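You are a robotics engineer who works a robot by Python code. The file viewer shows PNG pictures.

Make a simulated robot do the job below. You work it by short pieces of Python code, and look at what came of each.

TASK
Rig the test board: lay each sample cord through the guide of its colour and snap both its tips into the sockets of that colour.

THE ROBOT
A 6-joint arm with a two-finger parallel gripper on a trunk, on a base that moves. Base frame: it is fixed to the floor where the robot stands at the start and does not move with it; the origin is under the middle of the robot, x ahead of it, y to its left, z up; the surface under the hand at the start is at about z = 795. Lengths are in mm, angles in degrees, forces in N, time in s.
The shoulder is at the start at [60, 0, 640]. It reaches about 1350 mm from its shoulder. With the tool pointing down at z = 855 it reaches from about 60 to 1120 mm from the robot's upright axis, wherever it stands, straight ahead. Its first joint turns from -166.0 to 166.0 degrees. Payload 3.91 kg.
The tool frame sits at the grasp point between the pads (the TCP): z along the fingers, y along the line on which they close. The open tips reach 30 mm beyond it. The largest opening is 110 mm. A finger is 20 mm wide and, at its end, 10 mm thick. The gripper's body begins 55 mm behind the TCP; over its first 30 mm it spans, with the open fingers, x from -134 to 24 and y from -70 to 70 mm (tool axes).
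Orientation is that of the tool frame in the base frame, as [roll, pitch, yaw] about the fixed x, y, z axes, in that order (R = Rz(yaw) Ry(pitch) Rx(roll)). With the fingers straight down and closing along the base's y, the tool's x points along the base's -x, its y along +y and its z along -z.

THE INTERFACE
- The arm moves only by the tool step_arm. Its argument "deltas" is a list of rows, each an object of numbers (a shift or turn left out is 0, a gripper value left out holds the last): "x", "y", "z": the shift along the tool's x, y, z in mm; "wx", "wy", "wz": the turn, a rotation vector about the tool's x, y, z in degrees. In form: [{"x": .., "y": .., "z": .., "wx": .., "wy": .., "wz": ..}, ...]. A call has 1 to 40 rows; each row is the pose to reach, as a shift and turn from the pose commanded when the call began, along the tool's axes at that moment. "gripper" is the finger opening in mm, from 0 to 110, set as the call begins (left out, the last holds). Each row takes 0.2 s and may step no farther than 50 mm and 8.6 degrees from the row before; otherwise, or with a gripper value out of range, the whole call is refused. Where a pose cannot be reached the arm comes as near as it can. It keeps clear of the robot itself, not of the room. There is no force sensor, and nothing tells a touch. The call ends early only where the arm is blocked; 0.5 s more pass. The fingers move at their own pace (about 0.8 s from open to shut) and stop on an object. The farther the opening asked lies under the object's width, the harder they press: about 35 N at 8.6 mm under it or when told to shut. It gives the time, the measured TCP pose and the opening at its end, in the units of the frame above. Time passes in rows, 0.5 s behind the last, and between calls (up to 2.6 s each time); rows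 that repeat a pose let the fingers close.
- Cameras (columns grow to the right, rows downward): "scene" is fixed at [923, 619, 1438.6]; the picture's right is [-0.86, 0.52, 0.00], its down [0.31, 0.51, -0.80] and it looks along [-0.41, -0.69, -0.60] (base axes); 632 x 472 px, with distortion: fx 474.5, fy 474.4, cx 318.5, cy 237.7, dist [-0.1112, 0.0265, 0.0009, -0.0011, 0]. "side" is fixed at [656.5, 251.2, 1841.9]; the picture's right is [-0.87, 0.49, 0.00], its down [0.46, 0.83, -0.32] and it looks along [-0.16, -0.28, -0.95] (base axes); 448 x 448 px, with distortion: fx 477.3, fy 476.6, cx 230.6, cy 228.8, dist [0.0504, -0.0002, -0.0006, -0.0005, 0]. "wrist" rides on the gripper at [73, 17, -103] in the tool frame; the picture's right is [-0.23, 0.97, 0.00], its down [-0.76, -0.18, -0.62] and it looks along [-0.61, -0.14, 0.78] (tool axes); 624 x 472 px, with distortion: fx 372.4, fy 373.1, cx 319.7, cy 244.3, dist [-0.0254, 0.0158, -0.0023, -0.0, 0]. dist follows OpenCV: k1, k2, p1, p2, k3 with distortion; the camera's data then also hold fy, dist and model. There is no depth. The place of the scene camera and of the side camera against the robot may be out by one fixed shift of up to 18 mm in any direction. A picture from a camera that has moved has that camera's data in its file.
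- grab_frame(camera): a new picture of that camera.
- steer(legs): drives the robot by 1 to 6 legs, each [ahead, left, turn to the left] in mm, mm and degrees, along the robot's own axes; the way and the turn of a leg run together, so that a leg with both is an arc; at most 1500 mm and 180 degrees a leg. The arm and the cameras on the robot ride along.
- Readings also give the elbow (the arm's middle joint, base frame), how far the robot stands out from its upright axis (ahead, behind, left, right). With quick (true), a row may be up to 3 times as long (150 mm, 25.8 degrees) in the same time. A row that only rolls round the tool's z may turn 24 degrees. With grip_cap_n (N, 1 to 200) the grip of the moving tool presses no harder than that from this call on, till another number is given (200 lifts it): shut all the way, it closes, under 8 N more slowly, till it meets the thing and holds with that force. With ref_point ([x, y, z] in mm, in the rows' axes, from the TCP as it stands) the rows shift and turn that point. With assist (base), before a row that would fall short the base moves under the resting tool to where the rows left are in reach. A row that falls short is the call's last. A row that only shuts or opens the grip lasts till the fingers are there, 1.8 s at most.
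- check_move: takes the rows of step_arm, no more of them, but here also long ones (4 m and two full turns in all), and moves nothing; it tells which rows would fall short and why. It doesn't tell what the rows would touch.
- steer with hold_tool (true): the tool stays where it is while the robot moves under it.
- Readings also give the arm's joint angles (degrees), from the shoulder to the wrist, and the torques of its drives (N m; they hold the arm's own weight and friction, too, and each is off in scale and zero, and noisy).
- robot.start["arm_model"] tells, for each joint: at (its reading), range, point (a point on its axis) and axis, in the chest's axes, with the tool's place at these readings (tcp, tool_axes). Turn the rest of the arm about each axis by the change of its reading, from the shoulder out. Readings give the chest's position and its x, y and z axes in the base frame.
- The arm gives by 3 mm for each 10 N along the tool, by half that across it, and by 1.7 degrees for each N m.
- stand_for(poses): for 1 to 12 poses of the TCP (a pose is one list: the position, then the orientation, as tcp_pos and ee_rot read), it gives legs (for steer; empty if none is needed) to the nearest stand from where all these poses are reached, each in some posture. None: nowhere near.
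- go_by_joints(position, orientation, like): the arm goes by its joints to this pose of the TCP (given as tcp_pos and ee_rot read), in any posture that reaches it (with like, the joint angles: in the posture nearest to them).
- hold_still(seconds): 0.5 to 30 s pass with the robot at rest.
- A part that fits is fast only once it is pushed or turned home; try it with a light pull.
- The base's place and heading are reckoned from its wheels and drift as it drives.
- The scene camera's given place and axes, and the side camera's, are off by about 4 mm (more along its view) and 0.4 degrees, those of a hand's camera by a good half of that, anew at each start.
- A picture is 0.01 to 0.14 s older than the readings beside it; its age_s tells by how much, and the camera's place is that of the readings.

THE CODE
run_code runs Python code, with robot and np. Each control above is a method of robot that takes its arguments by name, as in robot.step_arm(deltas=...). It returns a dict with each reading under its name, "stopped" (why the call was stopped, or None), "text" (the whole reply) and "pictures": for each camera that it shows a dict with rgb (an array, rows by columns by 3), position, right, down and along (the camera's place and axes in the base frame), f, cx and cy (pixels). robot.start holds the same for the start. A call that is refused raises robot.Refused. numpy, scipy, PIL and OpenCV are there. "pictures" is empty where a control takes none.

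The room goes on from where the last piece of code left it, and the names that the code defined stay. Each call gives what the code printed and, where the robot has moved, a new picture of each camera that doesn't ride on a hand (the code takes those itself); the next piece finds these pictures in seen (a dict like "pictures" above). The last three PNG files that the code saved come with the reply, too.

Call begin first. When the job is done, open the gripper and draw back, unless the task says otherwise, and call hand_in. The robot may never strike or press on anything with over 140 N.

Request:
begin()

```text
The code runs in /workdir/runs/start0.
time: 0.0
tcp_pos: [509.4, -305.2, 1122.9]
ee_rot: [180.0, -0.1, -180.0]
finger_gap: 110.1
joint angles: [34.3, -4.5, 0.0, 89.2, 0.0, 95.2, -34.3]
joint torques: [-0.28, -17.97, 3.92, -14.84, 0.17, -0.34, 0.13]
elbow: [62.2, 2.1, 1235.3]
robot x, y, heading: [-0.5, -0.2, -0.1]
stands out: [645.0, 305.0, 305.0, 376.0]
chest position: [62.5, -0.2, 639.8]
chest axes: [[1.0, 0.0, -0.0023], [0.0, 1.0, 0.0009], [0.0023, -0.0009, 1.0]]
at 0 s; pictures: scene, side
```

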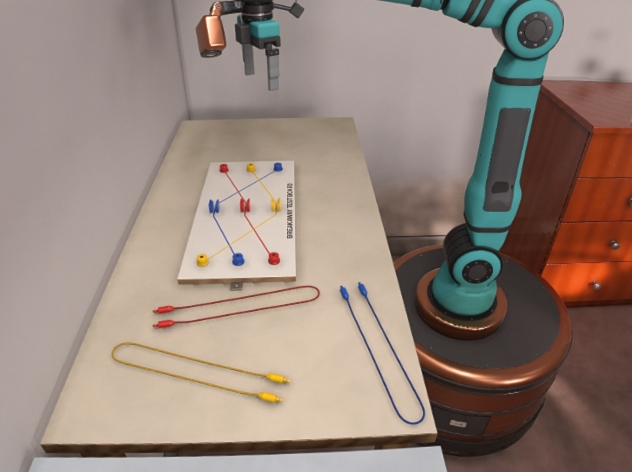

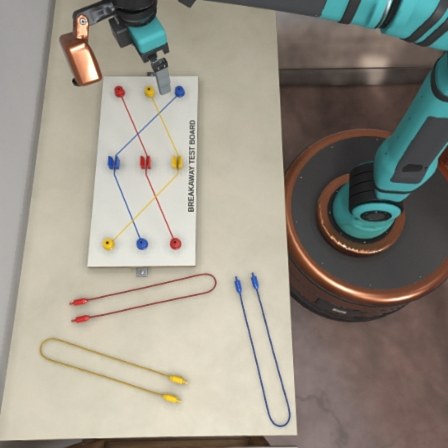

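```python
import numpy as np, cv2, json
from PIL import Image
s=robot.start
for k,v in s.items():
    if k!='pictures': print(k, v)
for k,v in s['pictures'].items():
    print(k,{a:b for a,b in v.items() if a!='rgb'})
r=robot.grab_frame(camera='wrist')
print(r.keys()); print(r['text'])
p=r['pictures']['wrist']
print({a:b for a,b in p.items() if a!='rgb'})
Image.fromarray(p['rgb']).save('w.png')
Image.fromarray(s['pictures']['scene']['rgb']).resize((1896,1416),Image.LANCZOS).save('sc.png')
Image.fromarray(s['pictures']['side']['rgb']).resize((1344,1344),Image.LANCZOS).save('si.png')
```

```text
stopped None
text time: 0.0
tcp_pos: [509.4, -305.2, 1122.9]
ee_rot: [180.0, -0.1, -180.0]
finger_gap: 110.1
joint angles: [34.3, -4.5, 0.0, 89.2, 0.0, 95.2, -34.3]
joint torques: [-0.28, -17.97, 3.92, -14.84, 0.17, -0.34, 0.13]
elbow: [62.2, 2.1, 1235.3]
robot x, y, heading: [-0.5, -0.2, -0.1]
stands out: [645.0, 305.0, 305.0, 376.0]
chest position: [62.5, -0.2, 639.8]
chest axes: [[1.0, 0.0, -0.0023], [0.0, 1.0, 0.0009], [0.0023, -0.0009, 1.0]]
time 0.0
tcp_pos [509.4, -305.2, 1122.9]
ee_rot [180.0, -0.1, -180.0]
finger_gap 110.1
joint angles [34.3, -4.5, 0.0, 89.2, 0.0, 95.2, -34.3]
joint torques [-0.28, -17.97, 3.92, -14.84, 0.17, -0.34, 0.13]
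elbow [62.2, 2.1, 1235.3]
robot x, y, heading [-0.5, -0.2, -0.1]
stands out [645.0, 305.0, 305.0, 376.0]
chest position [62.5, -0.2, 639.8]
chest axes [[1.0, 0.0, -0.0023], [0.0, 1.0, 0.0009], [0.0023, -0.0009, 1.0]]
arm_model {'at': [34.35, -4.47, 0.0, 89.21, 0.04, 95.18, -34.34], 'range': [[-164.0, 164.0], [-84.0, 118.0], [0.0, 0.0], [2.0, 147.0], [-164.0, 164.0], [-115.0, 115.0], [-172.0, 172.0]], 'point': [[-1.1, 0.5, -149.3], [-1.5, 0.6, 0.7], [-13.3, 8.6, 177.9], [-2.9, 1.2, 595.3], [137.4, -94.7, 657.8], [443.2, -303.8, 692.7], [443.5, -303.9, 622.7]], 'axis': [[0.0023, -0.0009, -1.0], [0.5642, 0.8256, 0.0005], [0.0, 0.0, 0.0], [0.5642, 0.8256, 0.0005], [0.8219, -0.5618, 0.094], [0.5642, 0.8257, 0.0012], [0.0037, -0.0011, -1.0]], 'slides': [False, False, False, False, False, False, False], 'tcp': [444.0, -304.0, 487.7], 'tool_axes': [[-1.0, 0.0001, -0.0037], [0.0001, 1.0, -0.0011], [0.0037, -0.0011, -1.0]]}
scene {'position': array([ 923. ,  619. , 1438.6]), 'right': array([-0.8568,  0.5156,  0.    ]), 'down': array([ 0.3095,  0.5144, -0.7998]), 'along': array([-0.4123, -0.6853, -0.6003]), 'f': 474.5, 'cx': 318.5, 'cy': 237.7, 'fy': 474.4, 'dist': array([-0.1112,  0.0265,  0.0009, -0.0011,  0.    ]), 'model': 'radial', 'age_s': 0.088}
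wrist {'position': array([ 436.9, -289.1, 1226.2]), 'right': array([0.2273, 0.9738, 0.0013]), 'down': array([ 0.763 , -0.1789,  0.6212]), 'along': array([ 0.6052, -0.1402, -0.7836]), 'f': 372.4, 'cx': 319.7, 'cy': 244.3, 'fy': 373.1, 'dist': array([-0.0254,  0.0158, -0.0023, -0.    ,  0.    ]), 'model': 'radial', 'age_s': 0.091}
side {'position': array([ 656.5,  251.2, 1841.9]), 'right': array([-0.8743,  0.4853,  0.    ]), 'down': array([ 0.4591,  0.8272, -0.3241]), 'along': array([-0.1573, -0.2833, -0.946 ]), 'f': 477.3, 'cx': 230.6, 'cy': 228.8, 'fy': 476.6, 'dist': array([ 0.0504, -0.0002, -0.0006, -0.0005,  0.    ]), 'model': 'radial', 'age_s': 0.102}
dict_keys(['stopped', 'text', 'taken', 'pictures'])
taken
{'position': array([ 436.9, -289.1, 1226.2]), 'right': array([0.2273, 0.9738, 0.0013]), 'down': array([ 0.763 , -0.1789,  0.6212]), 'along': array([ 0.6052, -0.1402, -0.7836]), 'f': 372.4, 'cx': 319.7, 'cy': 244.3, 'fy': 373.1, 'dist': array([-0.0254,  0.0158, -0.0023, -0.    ,  0.    ]), 'model': 'radial', 'age_s': 0.091}
at 0 s; pictures: w.png, sc.png, si.png
```

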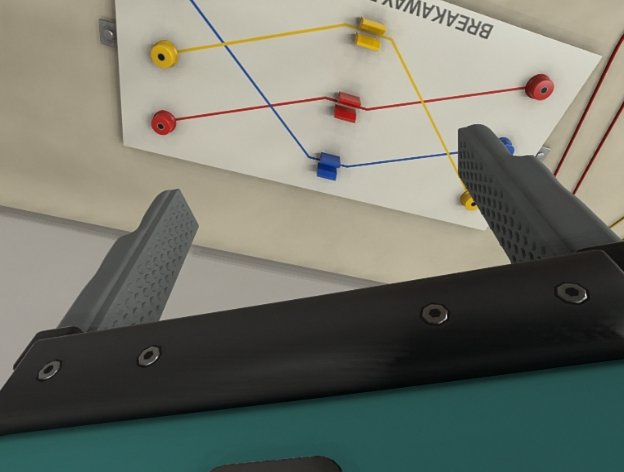

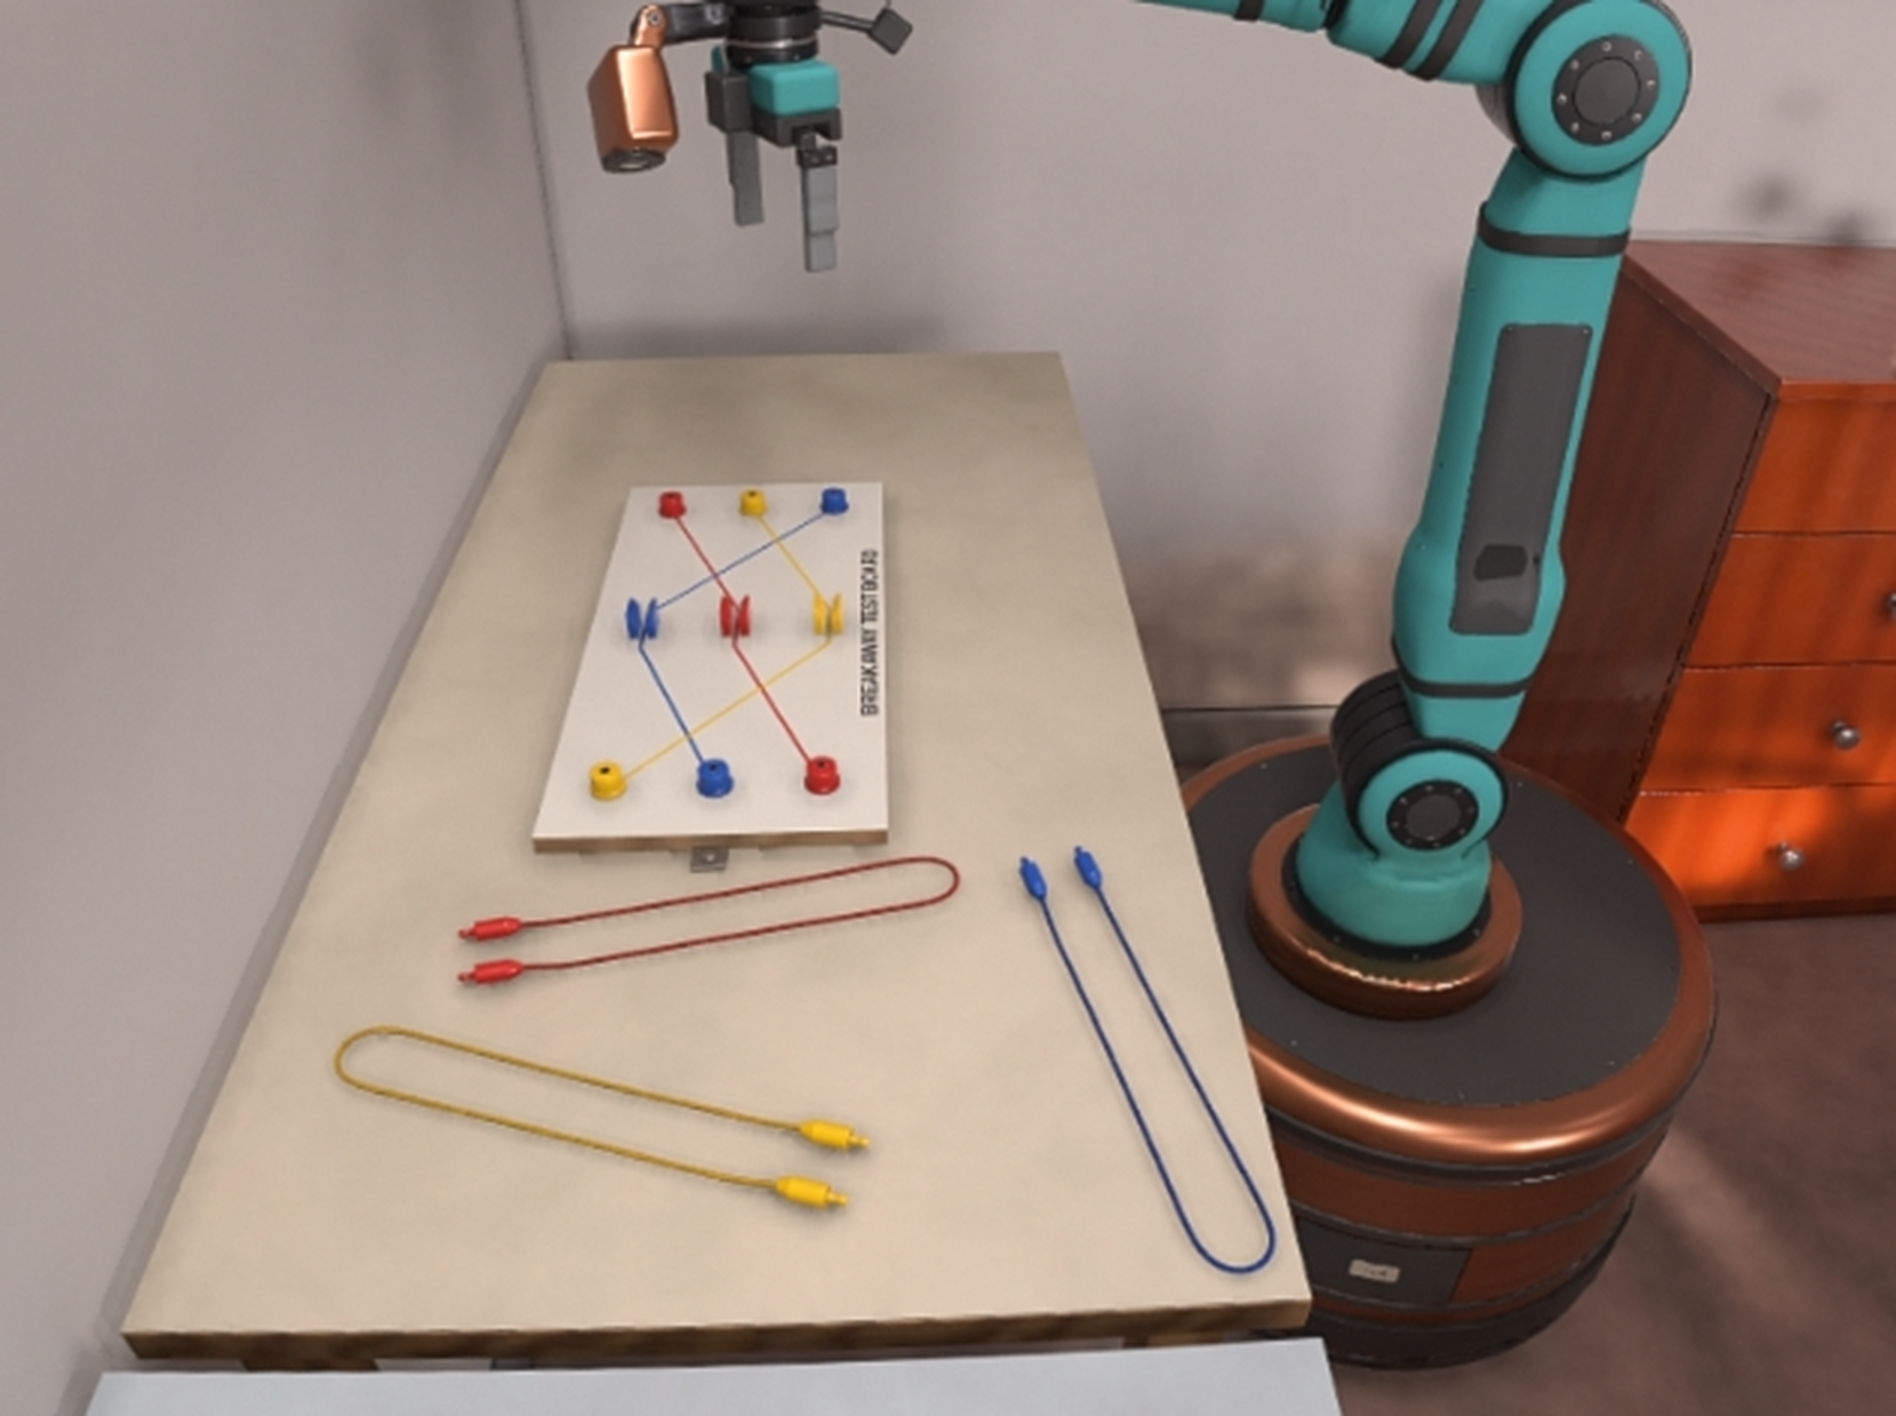

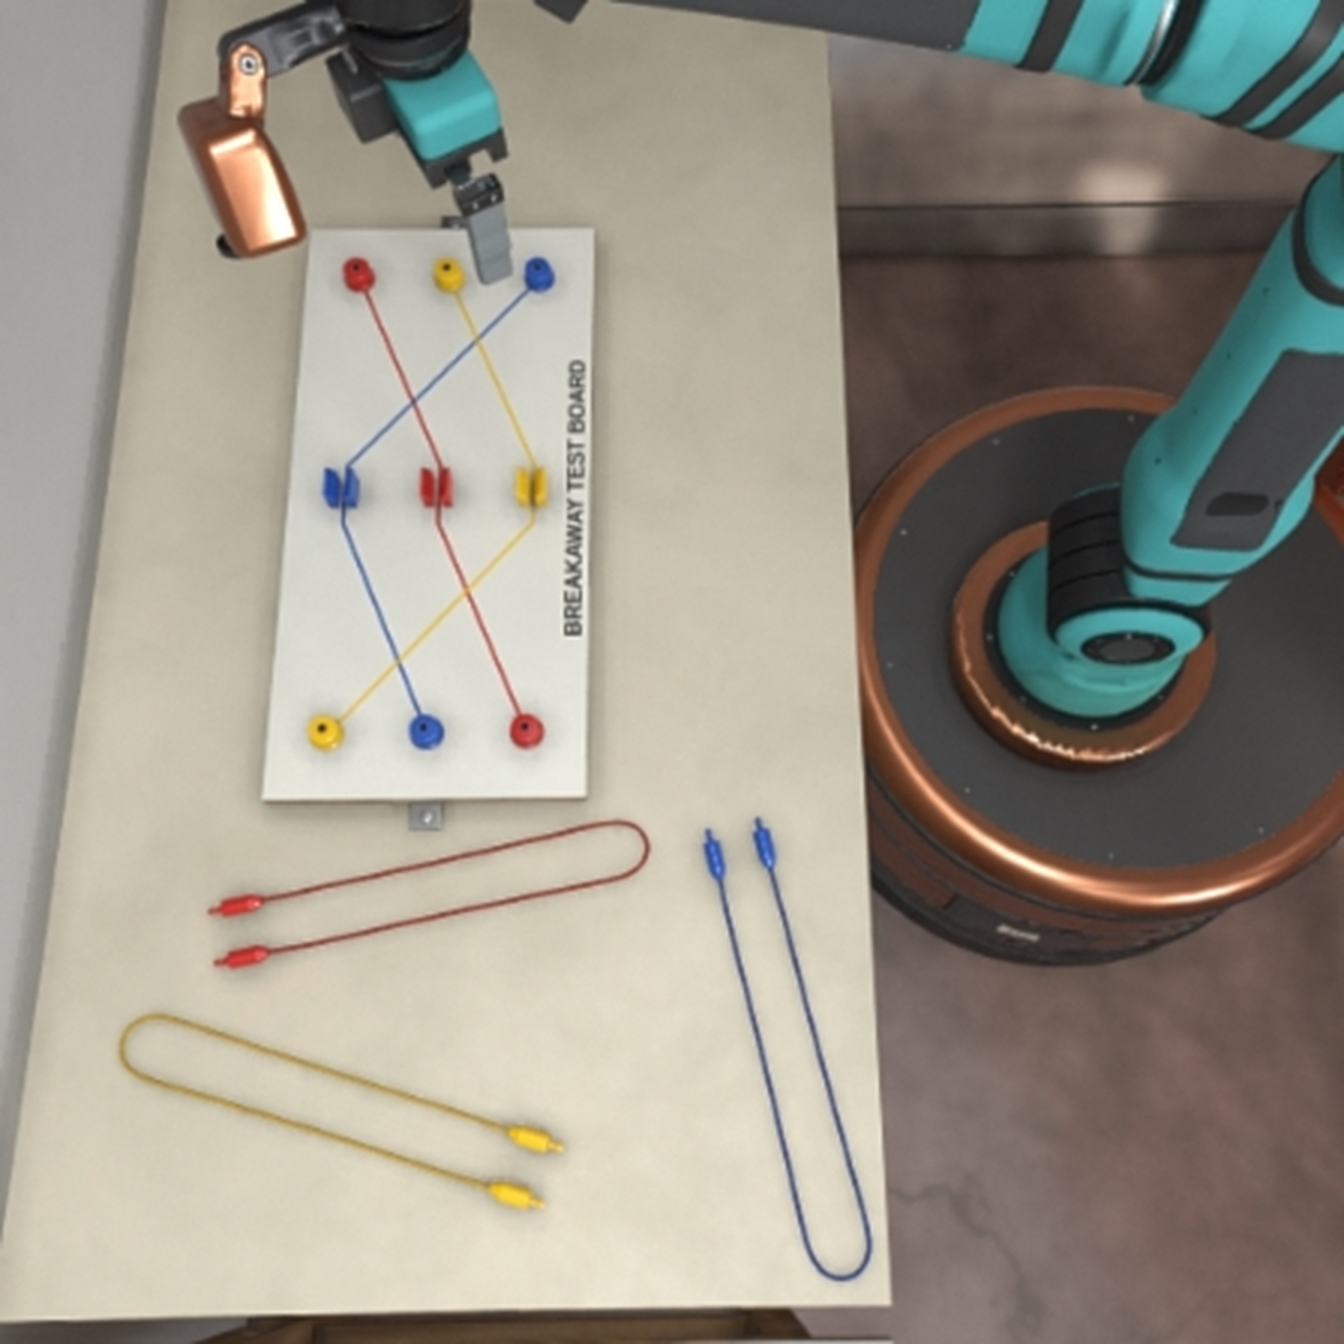

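```python
from scipy.spatial.transform import Rotation as Rot, Slerp
from scipy.optimize import least_squares
np.set_printoptions(precision=2,suppress=True,linewidth=150)
def Kof(p): return np.array([[p['f'],0,p['cx']],[0,p.get('fy',p['f']),p['cy']],[0,0,1.]])
def Rof(p): return np.array([p['right'],p['down'],p['along']],float)
def proj(p,X):
    X=np.atleast_2d(np.array(X,float))
    Xc=(X-p['position'])@Rof(p).T
    uv,_=cv2.projectPoints(Xc,np.zeros(3),np.zeros(3),Kof(p),np.array(p['dist'],float))
    return uv.reshape(-1,2)
def ray(p,uv):
    n=cv2.undistortPoints(np.array(uv,float).reshape(-1,1,2),Kof(p),np.array(p['dist'],float)).reshape(-1,2)
    d=np.c_[n,np.ones(len(n))]@Rof(p)
    return d/np.linalg.norm(d,axis=1,keepdims=True)
def onz(p,uv,z):
    d=ray(p,uv); t=(z-p['position'][2])/d[:,2]
    return (p['position']+d*t[:,None]).squeeze()
def tri(obs):
    A=np.zeros((3,3));b=np.zeros(3)
    for p,uv in obs:
        d=ray(p,uv)[0];M=np.eye(3)-np.outer(d,d);A+=M;b+=M@p['position']
    X=np.linalg.solve(A,b)
    return X,[float(np.round(np.linalg.norm(proj(p,X)[0]-uv),1)) for p,uv in obs]
S0=s['pictures']['scene'];D0=s['pictures']['side'];W0=p
def u3(x,y): return np.array([(x+.5)/3-.5,(y+.5)/3-.5])
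pts={'redF':((672,496),(356,268)),'yelF':((753,494),(447,268)),'bluF':((834,492),(538,268)),
'yelN':((604,770),(322,729)),'bluN':((714,768),(425,728)),'redN':((821,765),(526,728)),
'c1':((533,837),(263,798)),'c2':((887,829),(586,796)),'c3':((882,483),(594,229)),'c4':((631,487),(311,229)),
'rtip1':((460,935),(209,911)),'rtip2':((460,978),(215,963)),'rrear1':((523,924),(263,901)),'rrear2':((524,968),(270,953)),
'ytip1':((869,1143),(564,1148)),'ytip2':((847,1201),(544,1205)),'yrear1':((799,1129),(510,1133)),'yrear2':((776,1185),(488,1188)),
'btip1':((1023,857),(708,829)),'btip2':((1078,847),(757,818)),'brear1':((1043,900),(718,881)),'brear2':((1097,889),(769,870)),
'tab1':((1310,1297),(891,1304)),'lamp':((635,160),(275,245)),'finger':((821,268),(495,279))}
P={}
for k,(a,b) in pts.items():
    P[k],e=tri([(S0,u3(*a)),(D0,u3(*b))]);print(k,P[k],e)
print(proj(W0,[P[k] for k in ['redF','yelF','redN','bluN','yelN']]))
print(proj(S0,W0['position'])*3)
```

```text
redF [ 550.01 -513.98  817.53] [0.9, 1.0]
yelF [ 483.98 -478.3   817.17] [0.7, 0.8]
bluF [ 417.98 -442.16  817.17] [0.5, 0.6]
yelN [ 741.95 -159.03  820.11] [1.0, 0.9]
bluN [ 674.93 -122.99  819.01] [1.0, 1.0]
redN [609.73 -86.46 819.78] [0.8, 0.7]
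c1 [ 803.35 -138.03  802.22] [1.2, 1.1]
c2 [593.58 -22.87 801.71] [0.9, 0.8]
c3 [ 353.93 -467.21  797.77] [0.3, 0.3]
c4 [ 566.45 -579.91  801.73] [0.4, 0.5]
rtip1 [871.9  -81.69 793.59] [1.6, 1.4]
rtip2 [882.34 -44.35 794.49] [1.7, 1.5]
rrear1 [834.35 -68.49 795.88] [1.7, 1.5]
rrear2 [845.27 -31.46 795.39] [1.6, 1.4]
ytip1 [722.68 190.87 796.11] [1.2, 0.9]
ytip2 [750.71 217.3  796.89] [1.7, 1.3]
yrear1 [751.03 163.67 796.49] [1.0, 0.8]
yrear2 [778.71 189.09 796.65] [2.0, 1.5]
btip1 [525.75  41.92 794.97] [0.7, 0.6]
btip2 [489.24  52.69 795.17] [0.9, 0.8]
brear1 [537.11  80.35 793.21] [1.5, 1.3]
brear2 [500.87  91.02 793.61] [1.0, 0.9]
tab1 [577.14 384.5  790.6 ] [0.7, 0.6]
lamp [ 623.15 -271.32 1189.62] [0.9, 1.2]
finger [ 509.53 -253.73 1102.78] [1.1, 1.3]
[[148.78 131.54]
 [148.13  61.89]
 [540.9   96.62]
 [501.1  158.76]
 [469.4  211.33]]
[[879.55  59.22]]
at 0 s; pictures: none, as the robot has not moved
```

```python
def Rrpy(e): return Rot.from_euler('xyz',e,degrees=True).as_matrix()
def rpy(R): return Rot.from_matrix(R).as_euler('xyz',degrees=True)
ST={'p':np.array(s['tcp_pos'],float),'R':Rrpy(s['ee_rot']),'last':s}
def meas(r=None):
    r=r or ST['last']; return np.array(r['tcp_pos'],float),Rrpy(r['ee_rot'])
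def mkrows(poses,p0,R0):
    rows=[]
    for p_,R_ in poses:
        d=R0.T@(p_-p0);w=Rot.from_matrix(R0.T@R_).as_rotvec(degrees=True)
        rows.append(dict(x=float(d[0]),y=float(d[1]),z=float(d[2]),wx=float(w[0]),wy=float(w[1]),wz=float(w[2])))
    return rows
def interp(p0,R0,p1,R1,v=25,w=6,ease=True):
    ang=np.degrees(Rot.from_matrix(R0.T@R1).magnitude());L=np.linalg.norm(p1-p0)
    n=max(1,int(np.ceil(max(L/v,ang/w))))
    ts=np.arange(1,n+1)/n
    if ease and n>=3:
        ww=np.r_[0.33,0.66,np.ones(n-2),0.66,0.33]; 
        ww=np.r_[0.33,0.66,np.ones(n-1),0.66,0.33]; ts=np.cumsum(ww)/ww.sum()
    rv=Rot.from_matrix(R0.T@R1).as_rotvec()
    return [(p0+(p1-p0)*t,R0@Rot.from_rotvec(rv*t).as_matrix()) for t in ts]
def report(r):
    pm,Rm=meas(r)
    print('t',r['time'],'tcp',pm,'err',pm-ST['p'],'rot err',Rot.from_matrix(Rm@ST['R'].T).as_rotvec(degrees=True),'gap',r['finger_gap'],'J',r['joint angles'],'STOP:' if r['stopped'] else '',r['stopped'] or '')
def runposes(poses,quiet=False,**kw):
    i=0
    while i<len(poses):
        ch=poses[i:i+40]
        # keep the turn in a call below 170 deg
        for j,(p_,R_) in enumerate(ch):
            if np.degrees(Rot.from_matrix(ST['R'].T@R_).magnitude())>165: ch=ch[:j];break
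        r=robot.step_arm(deltas=mkrows(ch,ST['p'],ST['R']),**kw)
        ST['last']=r; ST['p'],ST['R']=ch[-1][0].copy(),ch[-1][1].copy(); i+=len(ch)
        if r['stopped']:
            report(r);print(r['text']);ST['p'],ST['R']=meas(r);raise RuntimeError('stopped')
    if not quiet: report(r)
    return r
def move(p1,R1=None,v=25,w=6,quiet=False,**kw):
    R1=ST['R'] if R1 is None else R1
    return runposes(interp(ST['p'],ST['R'],np.array(p1,float),R1,v,w),quiet=quiet,**kw)
def check(plist):
    r=robot.check_move(deltas=mkrows(plist,ST['p'],ST['R']));print(r['text']);return r
def grip(g,n=5,**kw): return runposes([(ST['p'],ST['R'])]*n,gripper=g,**kw)
def snap(cam='wrist',name=None,sc=2):
    r=robot.grab_frame(camera=cam);p=dict(r['pictures'][cam]);p['tcp']=meas()[0];p['Rt']=meas()[1]
    if name: Image.fromarray(p['rgb']).resize((p['rgb'].shape[1]*sc,p['rgb'].shape[0]*sc),Image.BICUBIC).save(name)
    return p
def crop(p,c,h=40,sc=8,name=None,marks=None):
    x0=int(round(c[0]))-h;y0=int(round(c[1]))-h
    im=Image.fromarray(p['rgb']).crop((x0,y0,x0+2*h,y0+2*h)).resize((2*h*sc,2*h*sc),Image.BICUBIC)
    a=np.array(im)
    if marks is not None:
        for m in marks:
            q=((np.array(m)-[x0,y0])+.5)*sc-.5
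            cv2.drawMarker(a,(int(round(q[0])),int(round(q[1]))),(0,255,0),cv2.MARKER_CROSS,9,1)
    cv2.putText(a,f'{x0},{y0} x{sc}',(3,14),cv2.FONT_HERSHEY_SIMPLEX,.5,(255,0,255),1)
    if name: Image.fromarray(a).save(name)
    return a
def Rdown(yaw): # tool -x (lamp side) points to the heading yaw
    return Rot.from_euler('z',yaw,degrees=True).as_matrix()@np.diag([-1.,1,-1])
U=np.array([np.cos(np.radians(-28.4)),np.sin(np.radians(-28.4)),0]);V=np.cross([0,0,1],U);Z=np.array([0,0,1.])
C=np.array([579.3,-302+8,0])
def B(u,v,z): return C+U*u+V*v+Z*z
def toB(X): X=np.array(X)-C; return np.stack([X@U,X@V,X@Z],-1)
for k in P: print(k,toB(P[k]+[0,8,-8]))
for uv in [(124,1333),(546,363),(1058,351),(1310,1297)]: print('table',toB(onz(S0,u3(*uv),790.6)+[0,8,-8]))
print('robot',toB([0,0,0]))
move(B(-40,-150,1020),Rdown(-28.4))
W1=snap(name='w.png')
```

```text
redF [  75.06 -200.4   809.53]
yelF [   0.   -200.41  809.17]
bluF [ -75.24 -200.02  809.17]
yelN [ 75.08 203.13 812.11]
bluN [ -1.02 202.95 811.01]
redN [-75.75 204.07 811.78]
c1 [119.1  250.81 794.22]
c2 [-120.2   252.33  793.71]
c3 [-119.67 -252.51  789.77]
c4 [ 120.88 -250.57  793.73]
rtip1 [152.6  332.97 785.59]
rtip2 [144.02 370.77 786.49]
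rrear1 [113.29 326.71 787.88]
rrear2 [105.28 364.48 787.39]
ytip1 [-108.3   501.75  788.11]
ytip2 [-96.21 538.33 788.89]
yrear1 [-70.42 491.3  788.49]
yrear2 [-58.16 526.83 788.65]
btip1 [-210.68  277.06  786.97]
btip2 [-247.92  269.17  787.17]
brear1 [-218.97  316.27  785.21]
brear2 [-255.93  308.42  785.61]
tab1 [-328.41  602.85  782.6 ]
lamp [  23.97   47.85 1181.62]
finger [ -84.33    9.27 1094.78]
table [261.43 604.04 782.6 ]
table [ 267.7  -587.17  782.6 ]
table [-325.85 -586.9   782.6 ]
table [-329.44  603.03  782.6 ]
robot [-649.41  -16.91    0.  ]
t 3.2 tcp [ 470.2 -406.4 1023.7] err [-2.57  0.52  3.7 ] rot err [ 0.  -0.   0.1] gap 110.1 J [44.9, -1.9, 0.0, 97.1, 0.2, 84.7, -16.6]
at 3 s; pictures: scene, side, w.png
```

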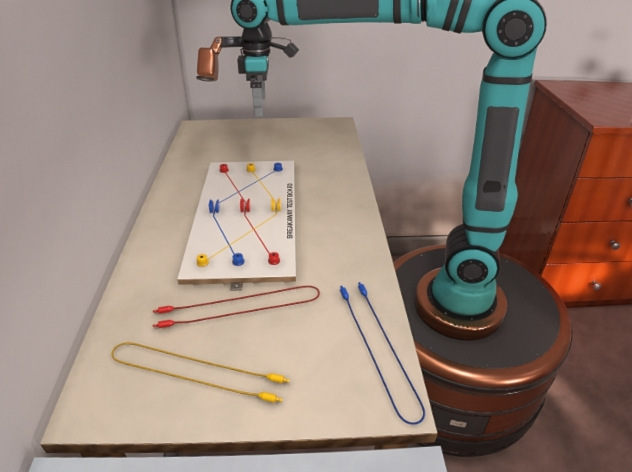

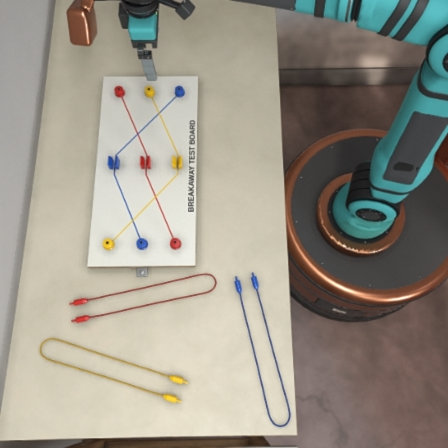

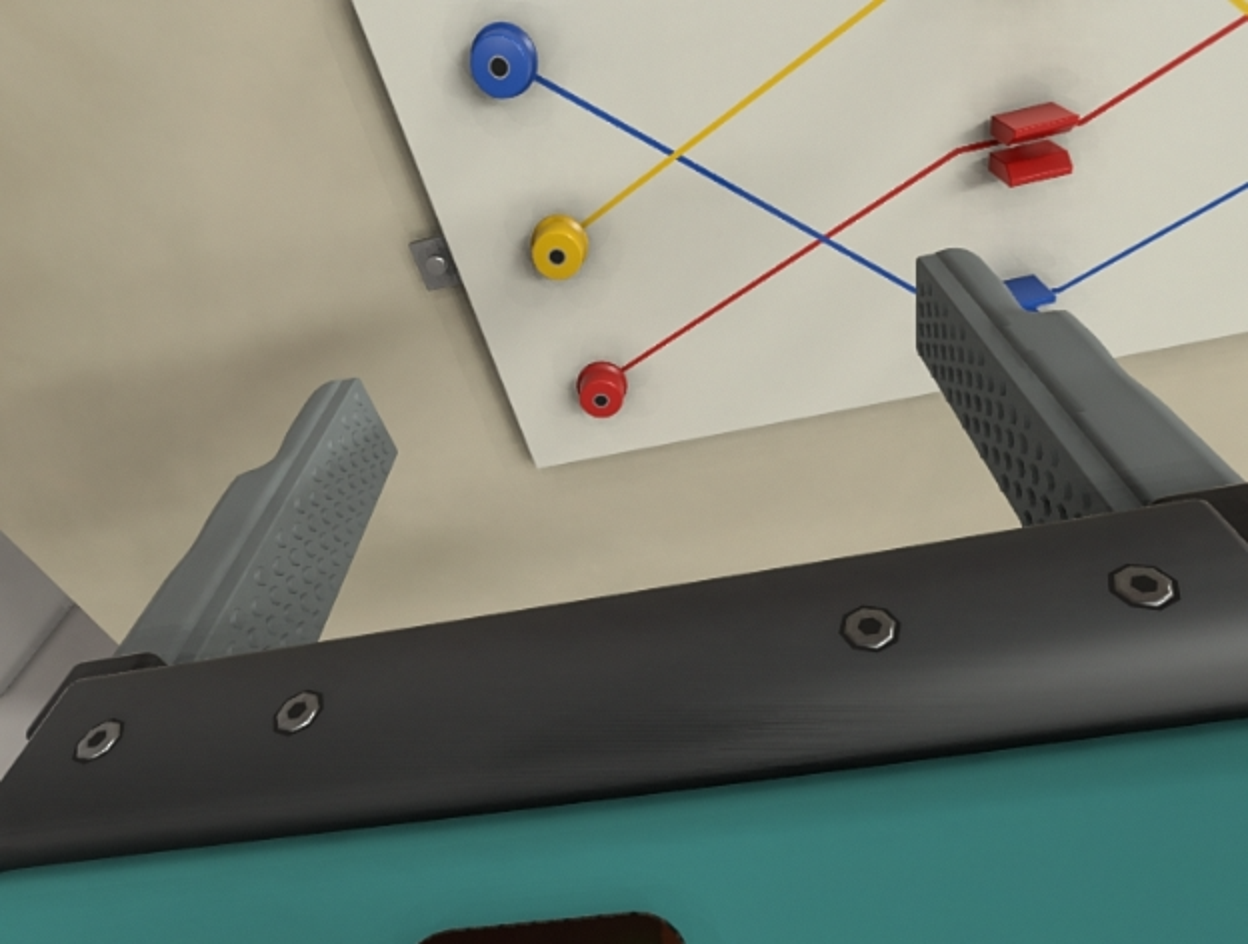

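```python
WS=[W0,W1]
W0['tcp']=np.array(s['tcp_pos']);W0['Rt']=Rrpy(s['ee_rot'])
FIX=[(dict(seen['scene']),dict(seen['side']),meas())]
for (u,v,z,yaw) in [(20,-200,930,-28.4),(20,0,930,-28.4),(20,190,930,-28.4),(0,200,1000,30),(0,130,1000,90)]:
    move(B(u,v,z),Rdown(yaw),v=35,w=7)
    robot.hold_still(seconds=0.5)
    WS.append(snap())
    FIX.append((snap('scene'),snap('side'),meas()))
def sheet(ps,name,n=2):
    ims=[p_['rgb'] if isinstance(p_,dict) else p_ for p_ in ps]
    h=max(i.shape[0] for i in ims);w=max(i.shape[1] for i in ims)
    o=np.zeros((h*((len(ims)+n-1)//n),w*n,3),np.uint8)
    for i,im in enumerate(ims): o[i//n*h:i//n*h+im.shape[0],i%n*w:i%n*w+im.shape[1]]=im
    Image.fromarray(o).save(name)
sheet(WS[1:],'w.png')
```

```text
t 5.1 tcp [ 500.9 -478.7  933. ] err [-0.87  0.74  3.  ] rot err [ 0.09 -0.05  0.1 ] gap 110.1 J [47.4, 5.7, 0.0, 98.1, 0.2, 76.1, -19.2]  
t 7.9 tcp [ 594.9 -304.5  932.3] err [-1.99 -0.99  2.3 ] rot err [-0.09  0.05  0.1 ] gap 110.1 J [29.6, 2.3, 0.0, 102.0, 0.1, 75.5, -1.3]  
t 10.8 tcp [ 686.2 -136.4  932.1] err [-1.06 -0.02  2.1 ] rot err [ 0.  -0.   0.2] gap 110.1 J [12.3, 4.7, 0.0, 99.3, 0.0, 75.8, 15.9]  
t 14.6 tcp [ 674.  -119.1 1003.1] err [-0.42 -1.03  3.1 ] rot err [-0.05  0.09 -0.2 ] gap 110.1 J [10.9, 2.5, 0.0, 94.4, -0.2, 83.0, -40.7]  
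t 18.0 tcp [ 640.3 -179.8 1001.9] err [-0.83 -0.15  1.9 ] rot err [ 0.2 -0.  -0.3] gap 110.1 J [17.4, 0.9, 0.0, 96.4, 0.3, 82.7, -107.1]
at 18 s; pictures: scene, side, w.png
```

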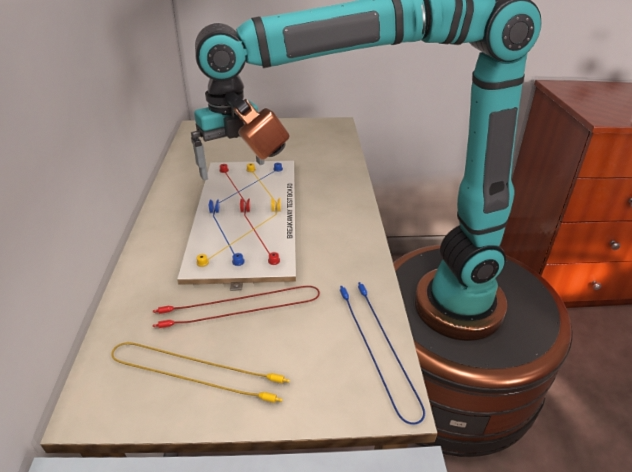

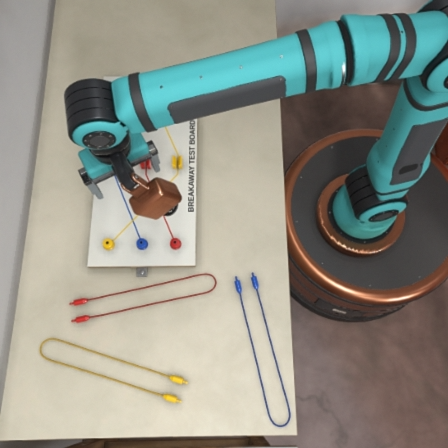

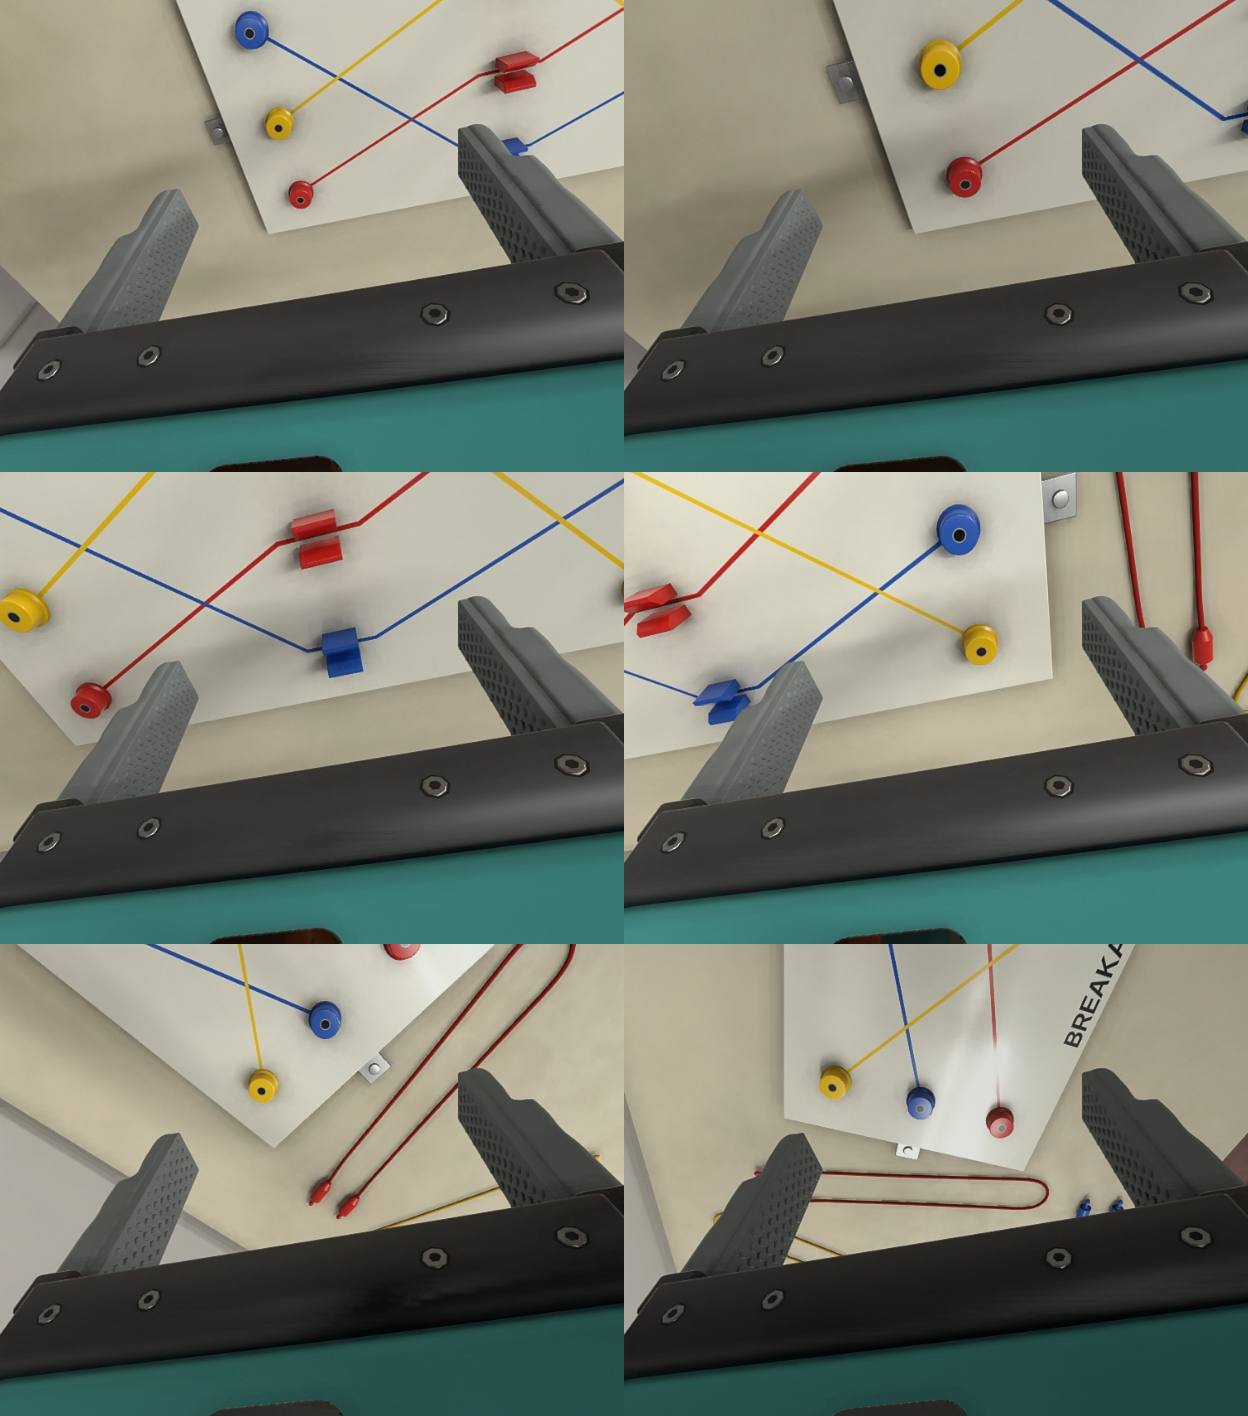

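```python
def T2W(pose,x): return pose[0]+np.atleast_2d(np.array(x,float))@pose[1].T
ims=[]
for i in [0,3,4,5]:
    a,b,ps=FIX[i]
    c=proj(a,T2W(ps,[-30,0,-70]))[0]
    ims.append(crop(a,c,h=75,sc=5))
sheet(ims,'a.png')
ims=[]
for i in [0,3,4,5]:
    a,b,ps=FIX[i]
    c=proj(b,T2W(ps,[-30,0,-70]))[0]
    ims.append(crop(b,c,h=75,sc=5))
sheet(ims,'b.png')
```

```text
at 18 s; pictures: a.png, b.png
```

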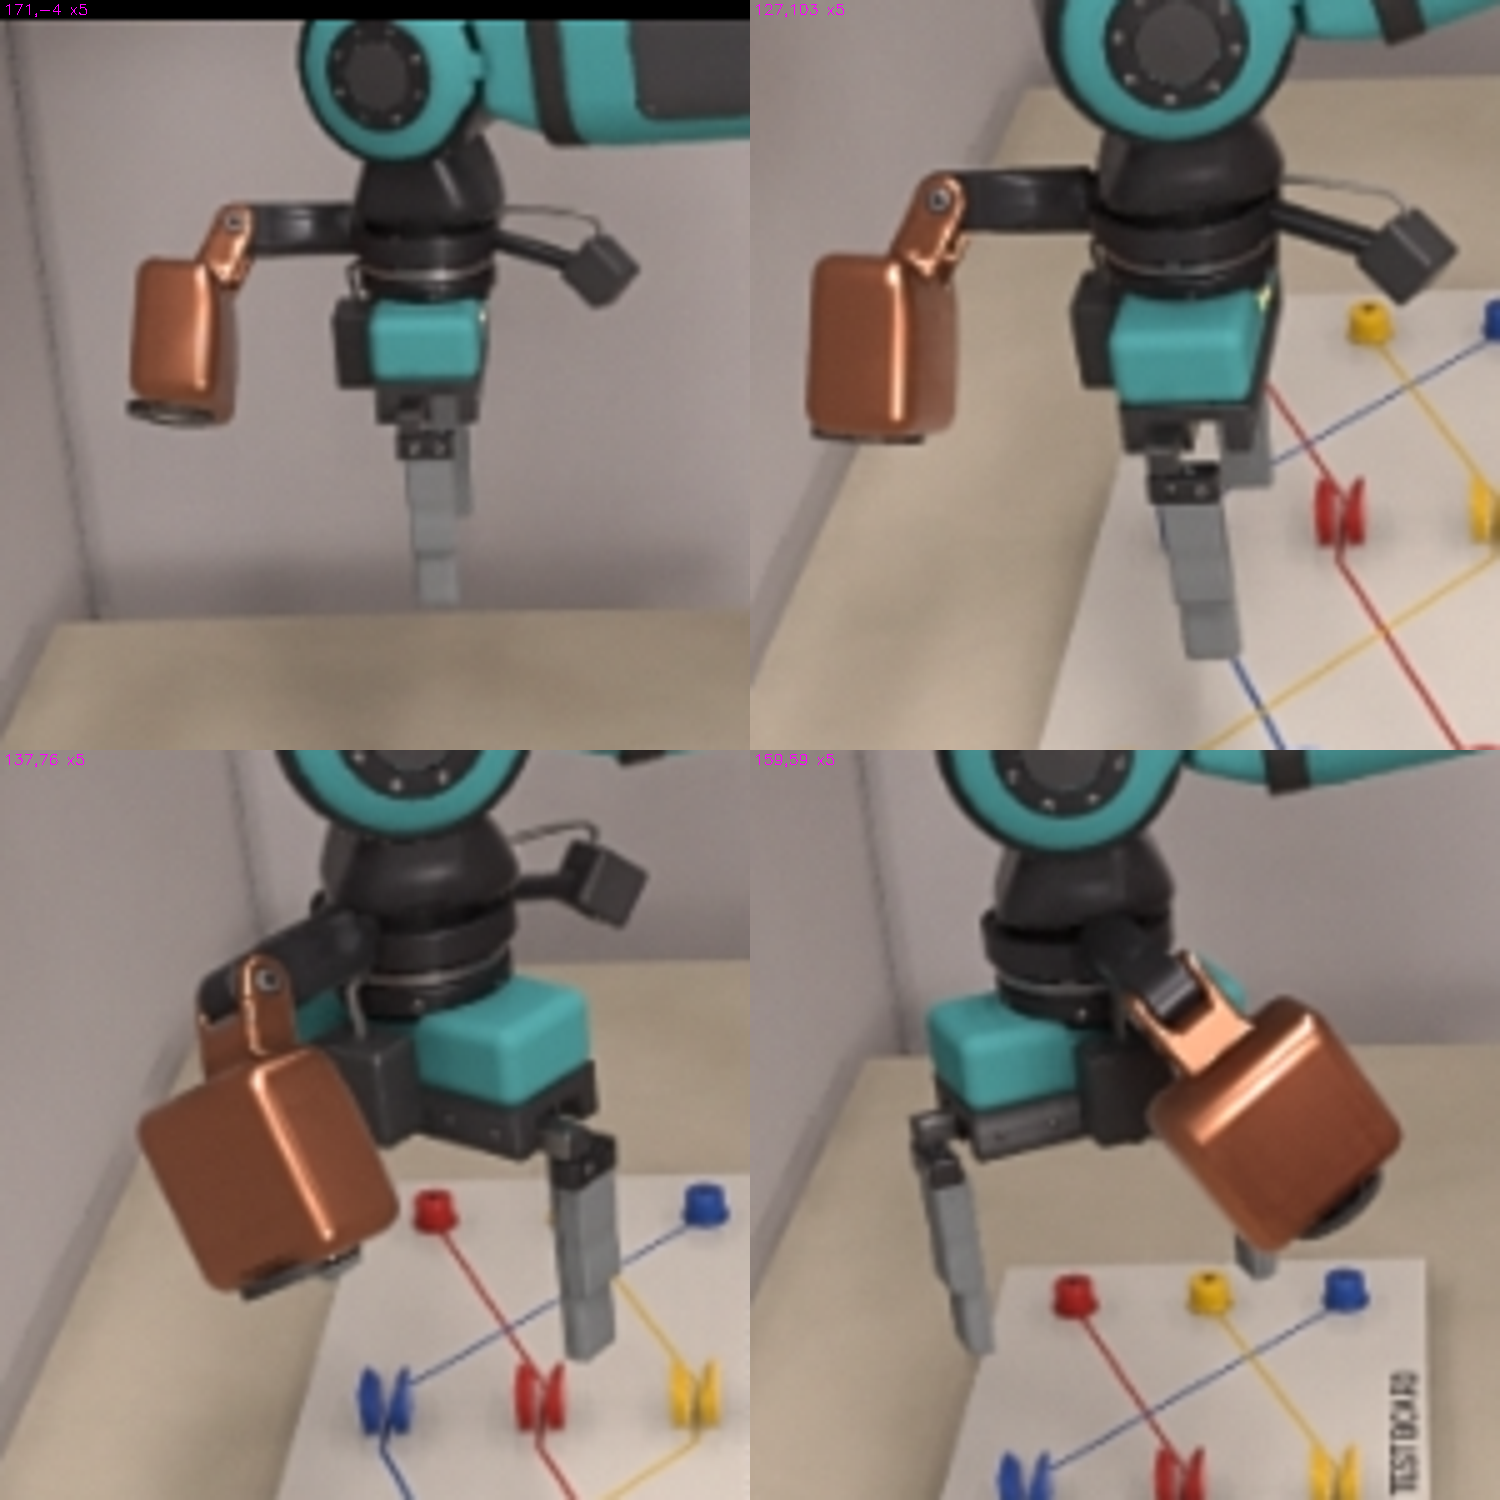

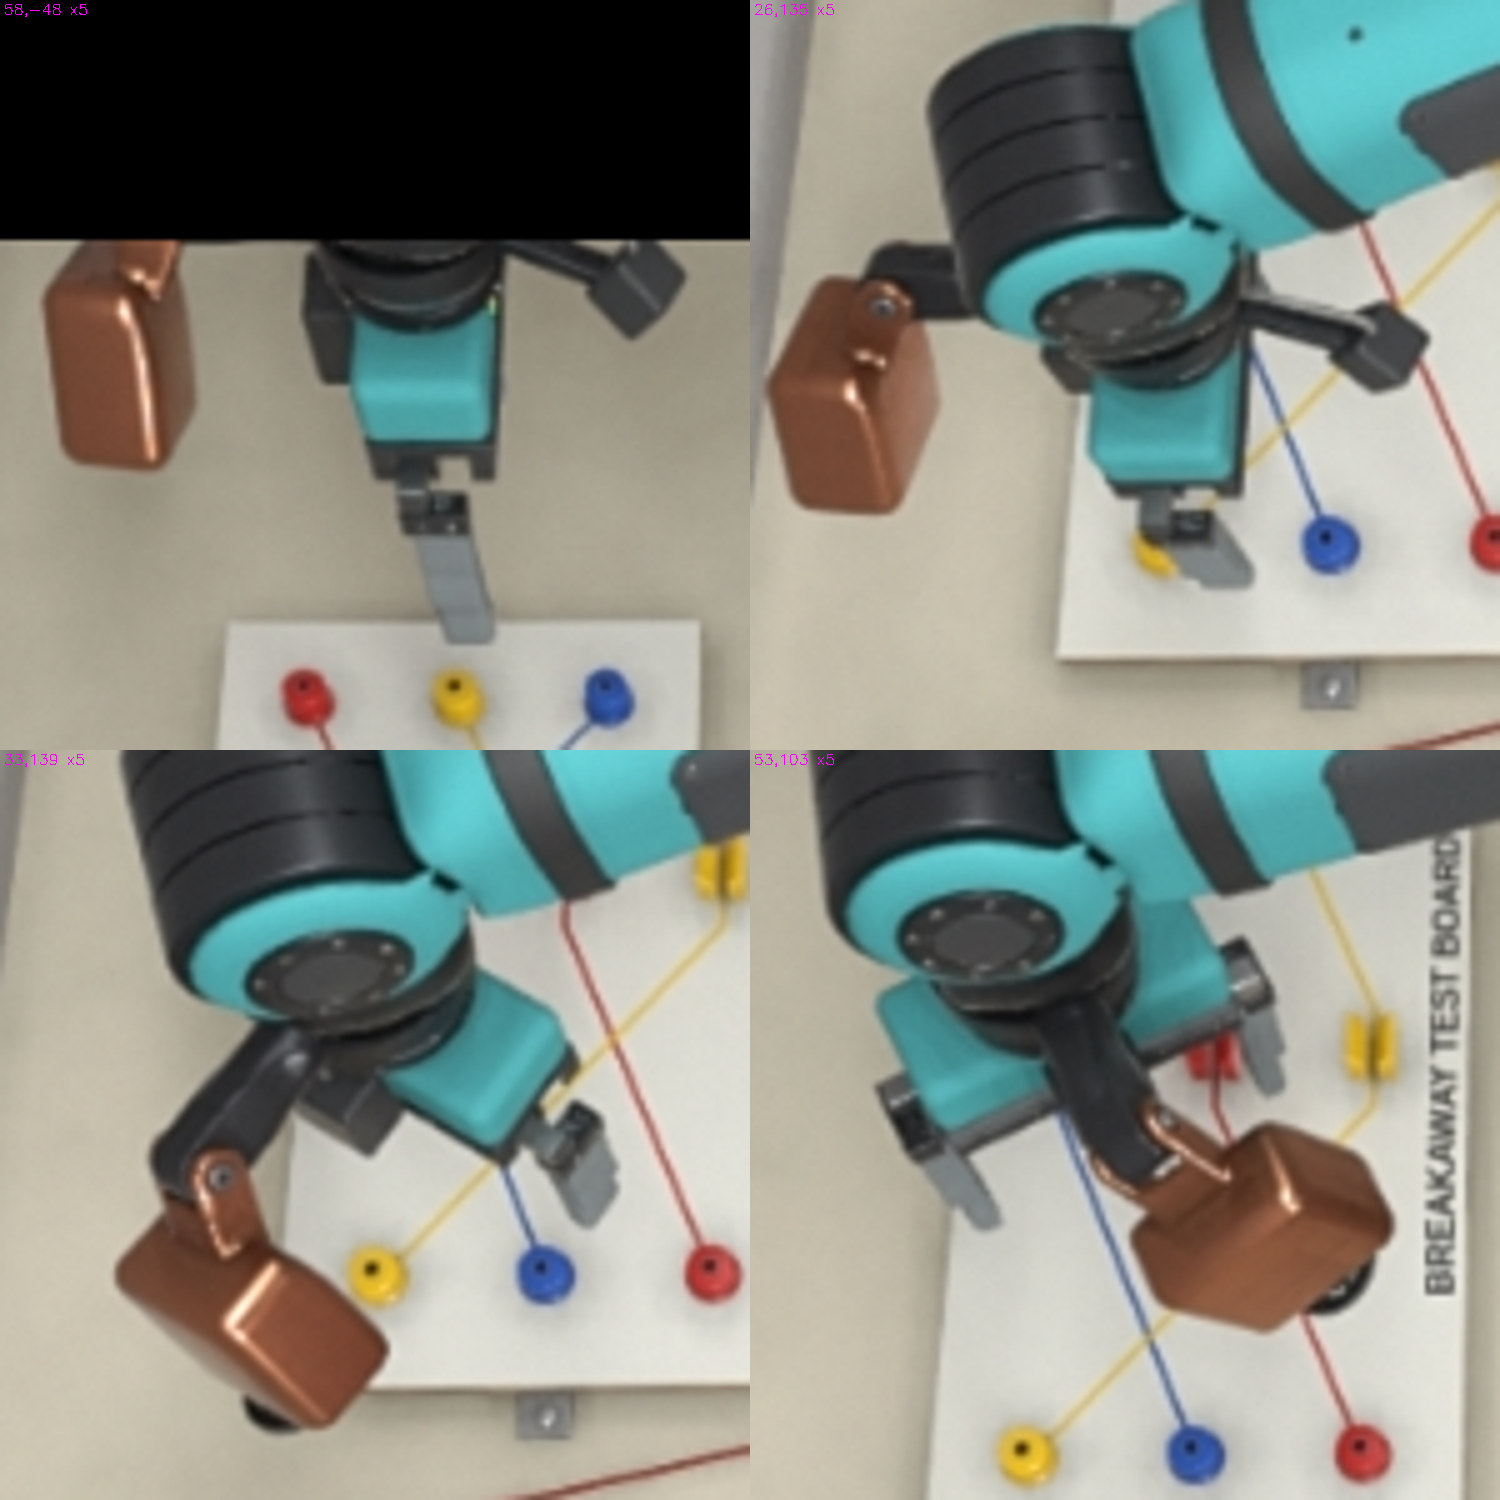

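```python
from scipy import ndimage as ndi
def hole(p,uv,win=12):
    x,y=int(round(uv[0])),int(round(uv[1]))
    H,W_=p['rgb'].shape[:2]
    if x-win<0 or y-win<0 or x+win>=W_ or y+win>=H: return None
    a=p['rgb'][y-win:y+win+1,x-win:x+win+1].astype(float)
    a=cv2.resize(a,None,fx=4,fy=4,interpolation=cv2.INTER_CUBIC)
    g=a.max(2);lo=ndi.gaussian_filter(g,3).min();hi=np.median(g)
    if lo>70 or hi-lo<40: return None
    m=g<lo+0.4*(hi-lo);lab,n=ndi.label(m)
    k=lab[np.unravel_index(ndi.gaussian_filter(g,4).argmin(),g.shape)]
    if k==0: return None
    m=lab==k
    if m[0].any() or m[-1].any() or m[:,0].any() or m[:,-1].any(): return None
    cy,cx=ndi.center_of_mass(m)
    return np.array([x-win+(cx+.5)/4-.5,y-win+(cy+.5)/4-.5]),np.sqrt(m.sum()/16/np.pi)
names=['redF','yelF','bluF','yelN','bluN','redN']
SK={k:P[k]+[0,8,-8] for k in names}
OBS=[];ims=[]
for i,w in enumerate(WS):
    for k in names:
        uv=proj(w,SK[k])[0]
        h=hole(w,uv,14)
        if h is not None:
            OBS.append((i,k,h[0]));print(i,k,uv,h);ims.append(crop(w,h[0],h=20,sc=6,marks=[h[0]]))
sheet(ims,'a.png',n=5)
for w in WS[:3]:
    print(w['Rt'].T@(w['position']-w['tcp']), (Rof(w)@w['Rt']).round(4).tolist())
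```

```text
0 redF [157.58 127.29] (array([160.2 , 125.92]), np.float64(2.4060883306661234))
0 yelF [157.98  58.09] (array([160.76,  56.69]), np.float64(3.138106451956502))
0 redN [545.21  92.59] (array([543.43,  89.92]), np.float64(2.763953195770684))
1 redF [296.93 203.75] (array([300.02, 199.86]), np.float64(2.6425221149797227))
1 yelF [274.71 132.78] (array([278.02, 127.98]), np.float64(3.480757107709547))
1 bluF [245.9   39.25] (array([249.01,  33.13]), np.float64(4.217293550432469))
2 redF [336.49 187.98] (array([340.83, 184.23]), np.float64(4.138725739918657))
2 yelF [310.32  74.72] (array([315.63,  69.94]), np.float64(5.861533360816341))
3 redF [ 81.81 240.83] (array([ 84.6 , 235.92]), np.float64(3.5035446316498424))
4 yelN [357.79 187.4 ] (array([356.85, 179.46]), np.float64(4.437952704527398))
4 bluN [334.91  69.95] (array([334.86,  62.94]), np.float64(5.666525369994375))
5 yelN [259.8  150.68] (array([260.97, 146.81]), np.float64(3.5205384805852287))
5 bluN [324.6   82.38] (array([324.83,  80.08]), np.float64(4.061087413230311))
6 yelN [207.76 144.69] (array([207.77, 143.38]), np.float64(3.615328436175876))
[  72.68   16.1  -103.17] [[-0.2273, 0.9738, -0.0017], [-0.7619, -0.1789, -0.6225], [-0.6066, -0.1402, 0.7825]]
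[  72.69   17.31 -103.  ] [[-0.2259, 0.9741, -0.0011], [-0.7623, -0.1774, -0.6224], [-0.6065, -0.1397, 0.7827]]
[  72.36   16.87 -101.47] [[-0.2268, 0.9739, -0.001], [-0.7625, -0.1781, -0.6219], [-0.6059, -0.1403, 0.7831]]
at 18 s; pictures: a.png
```

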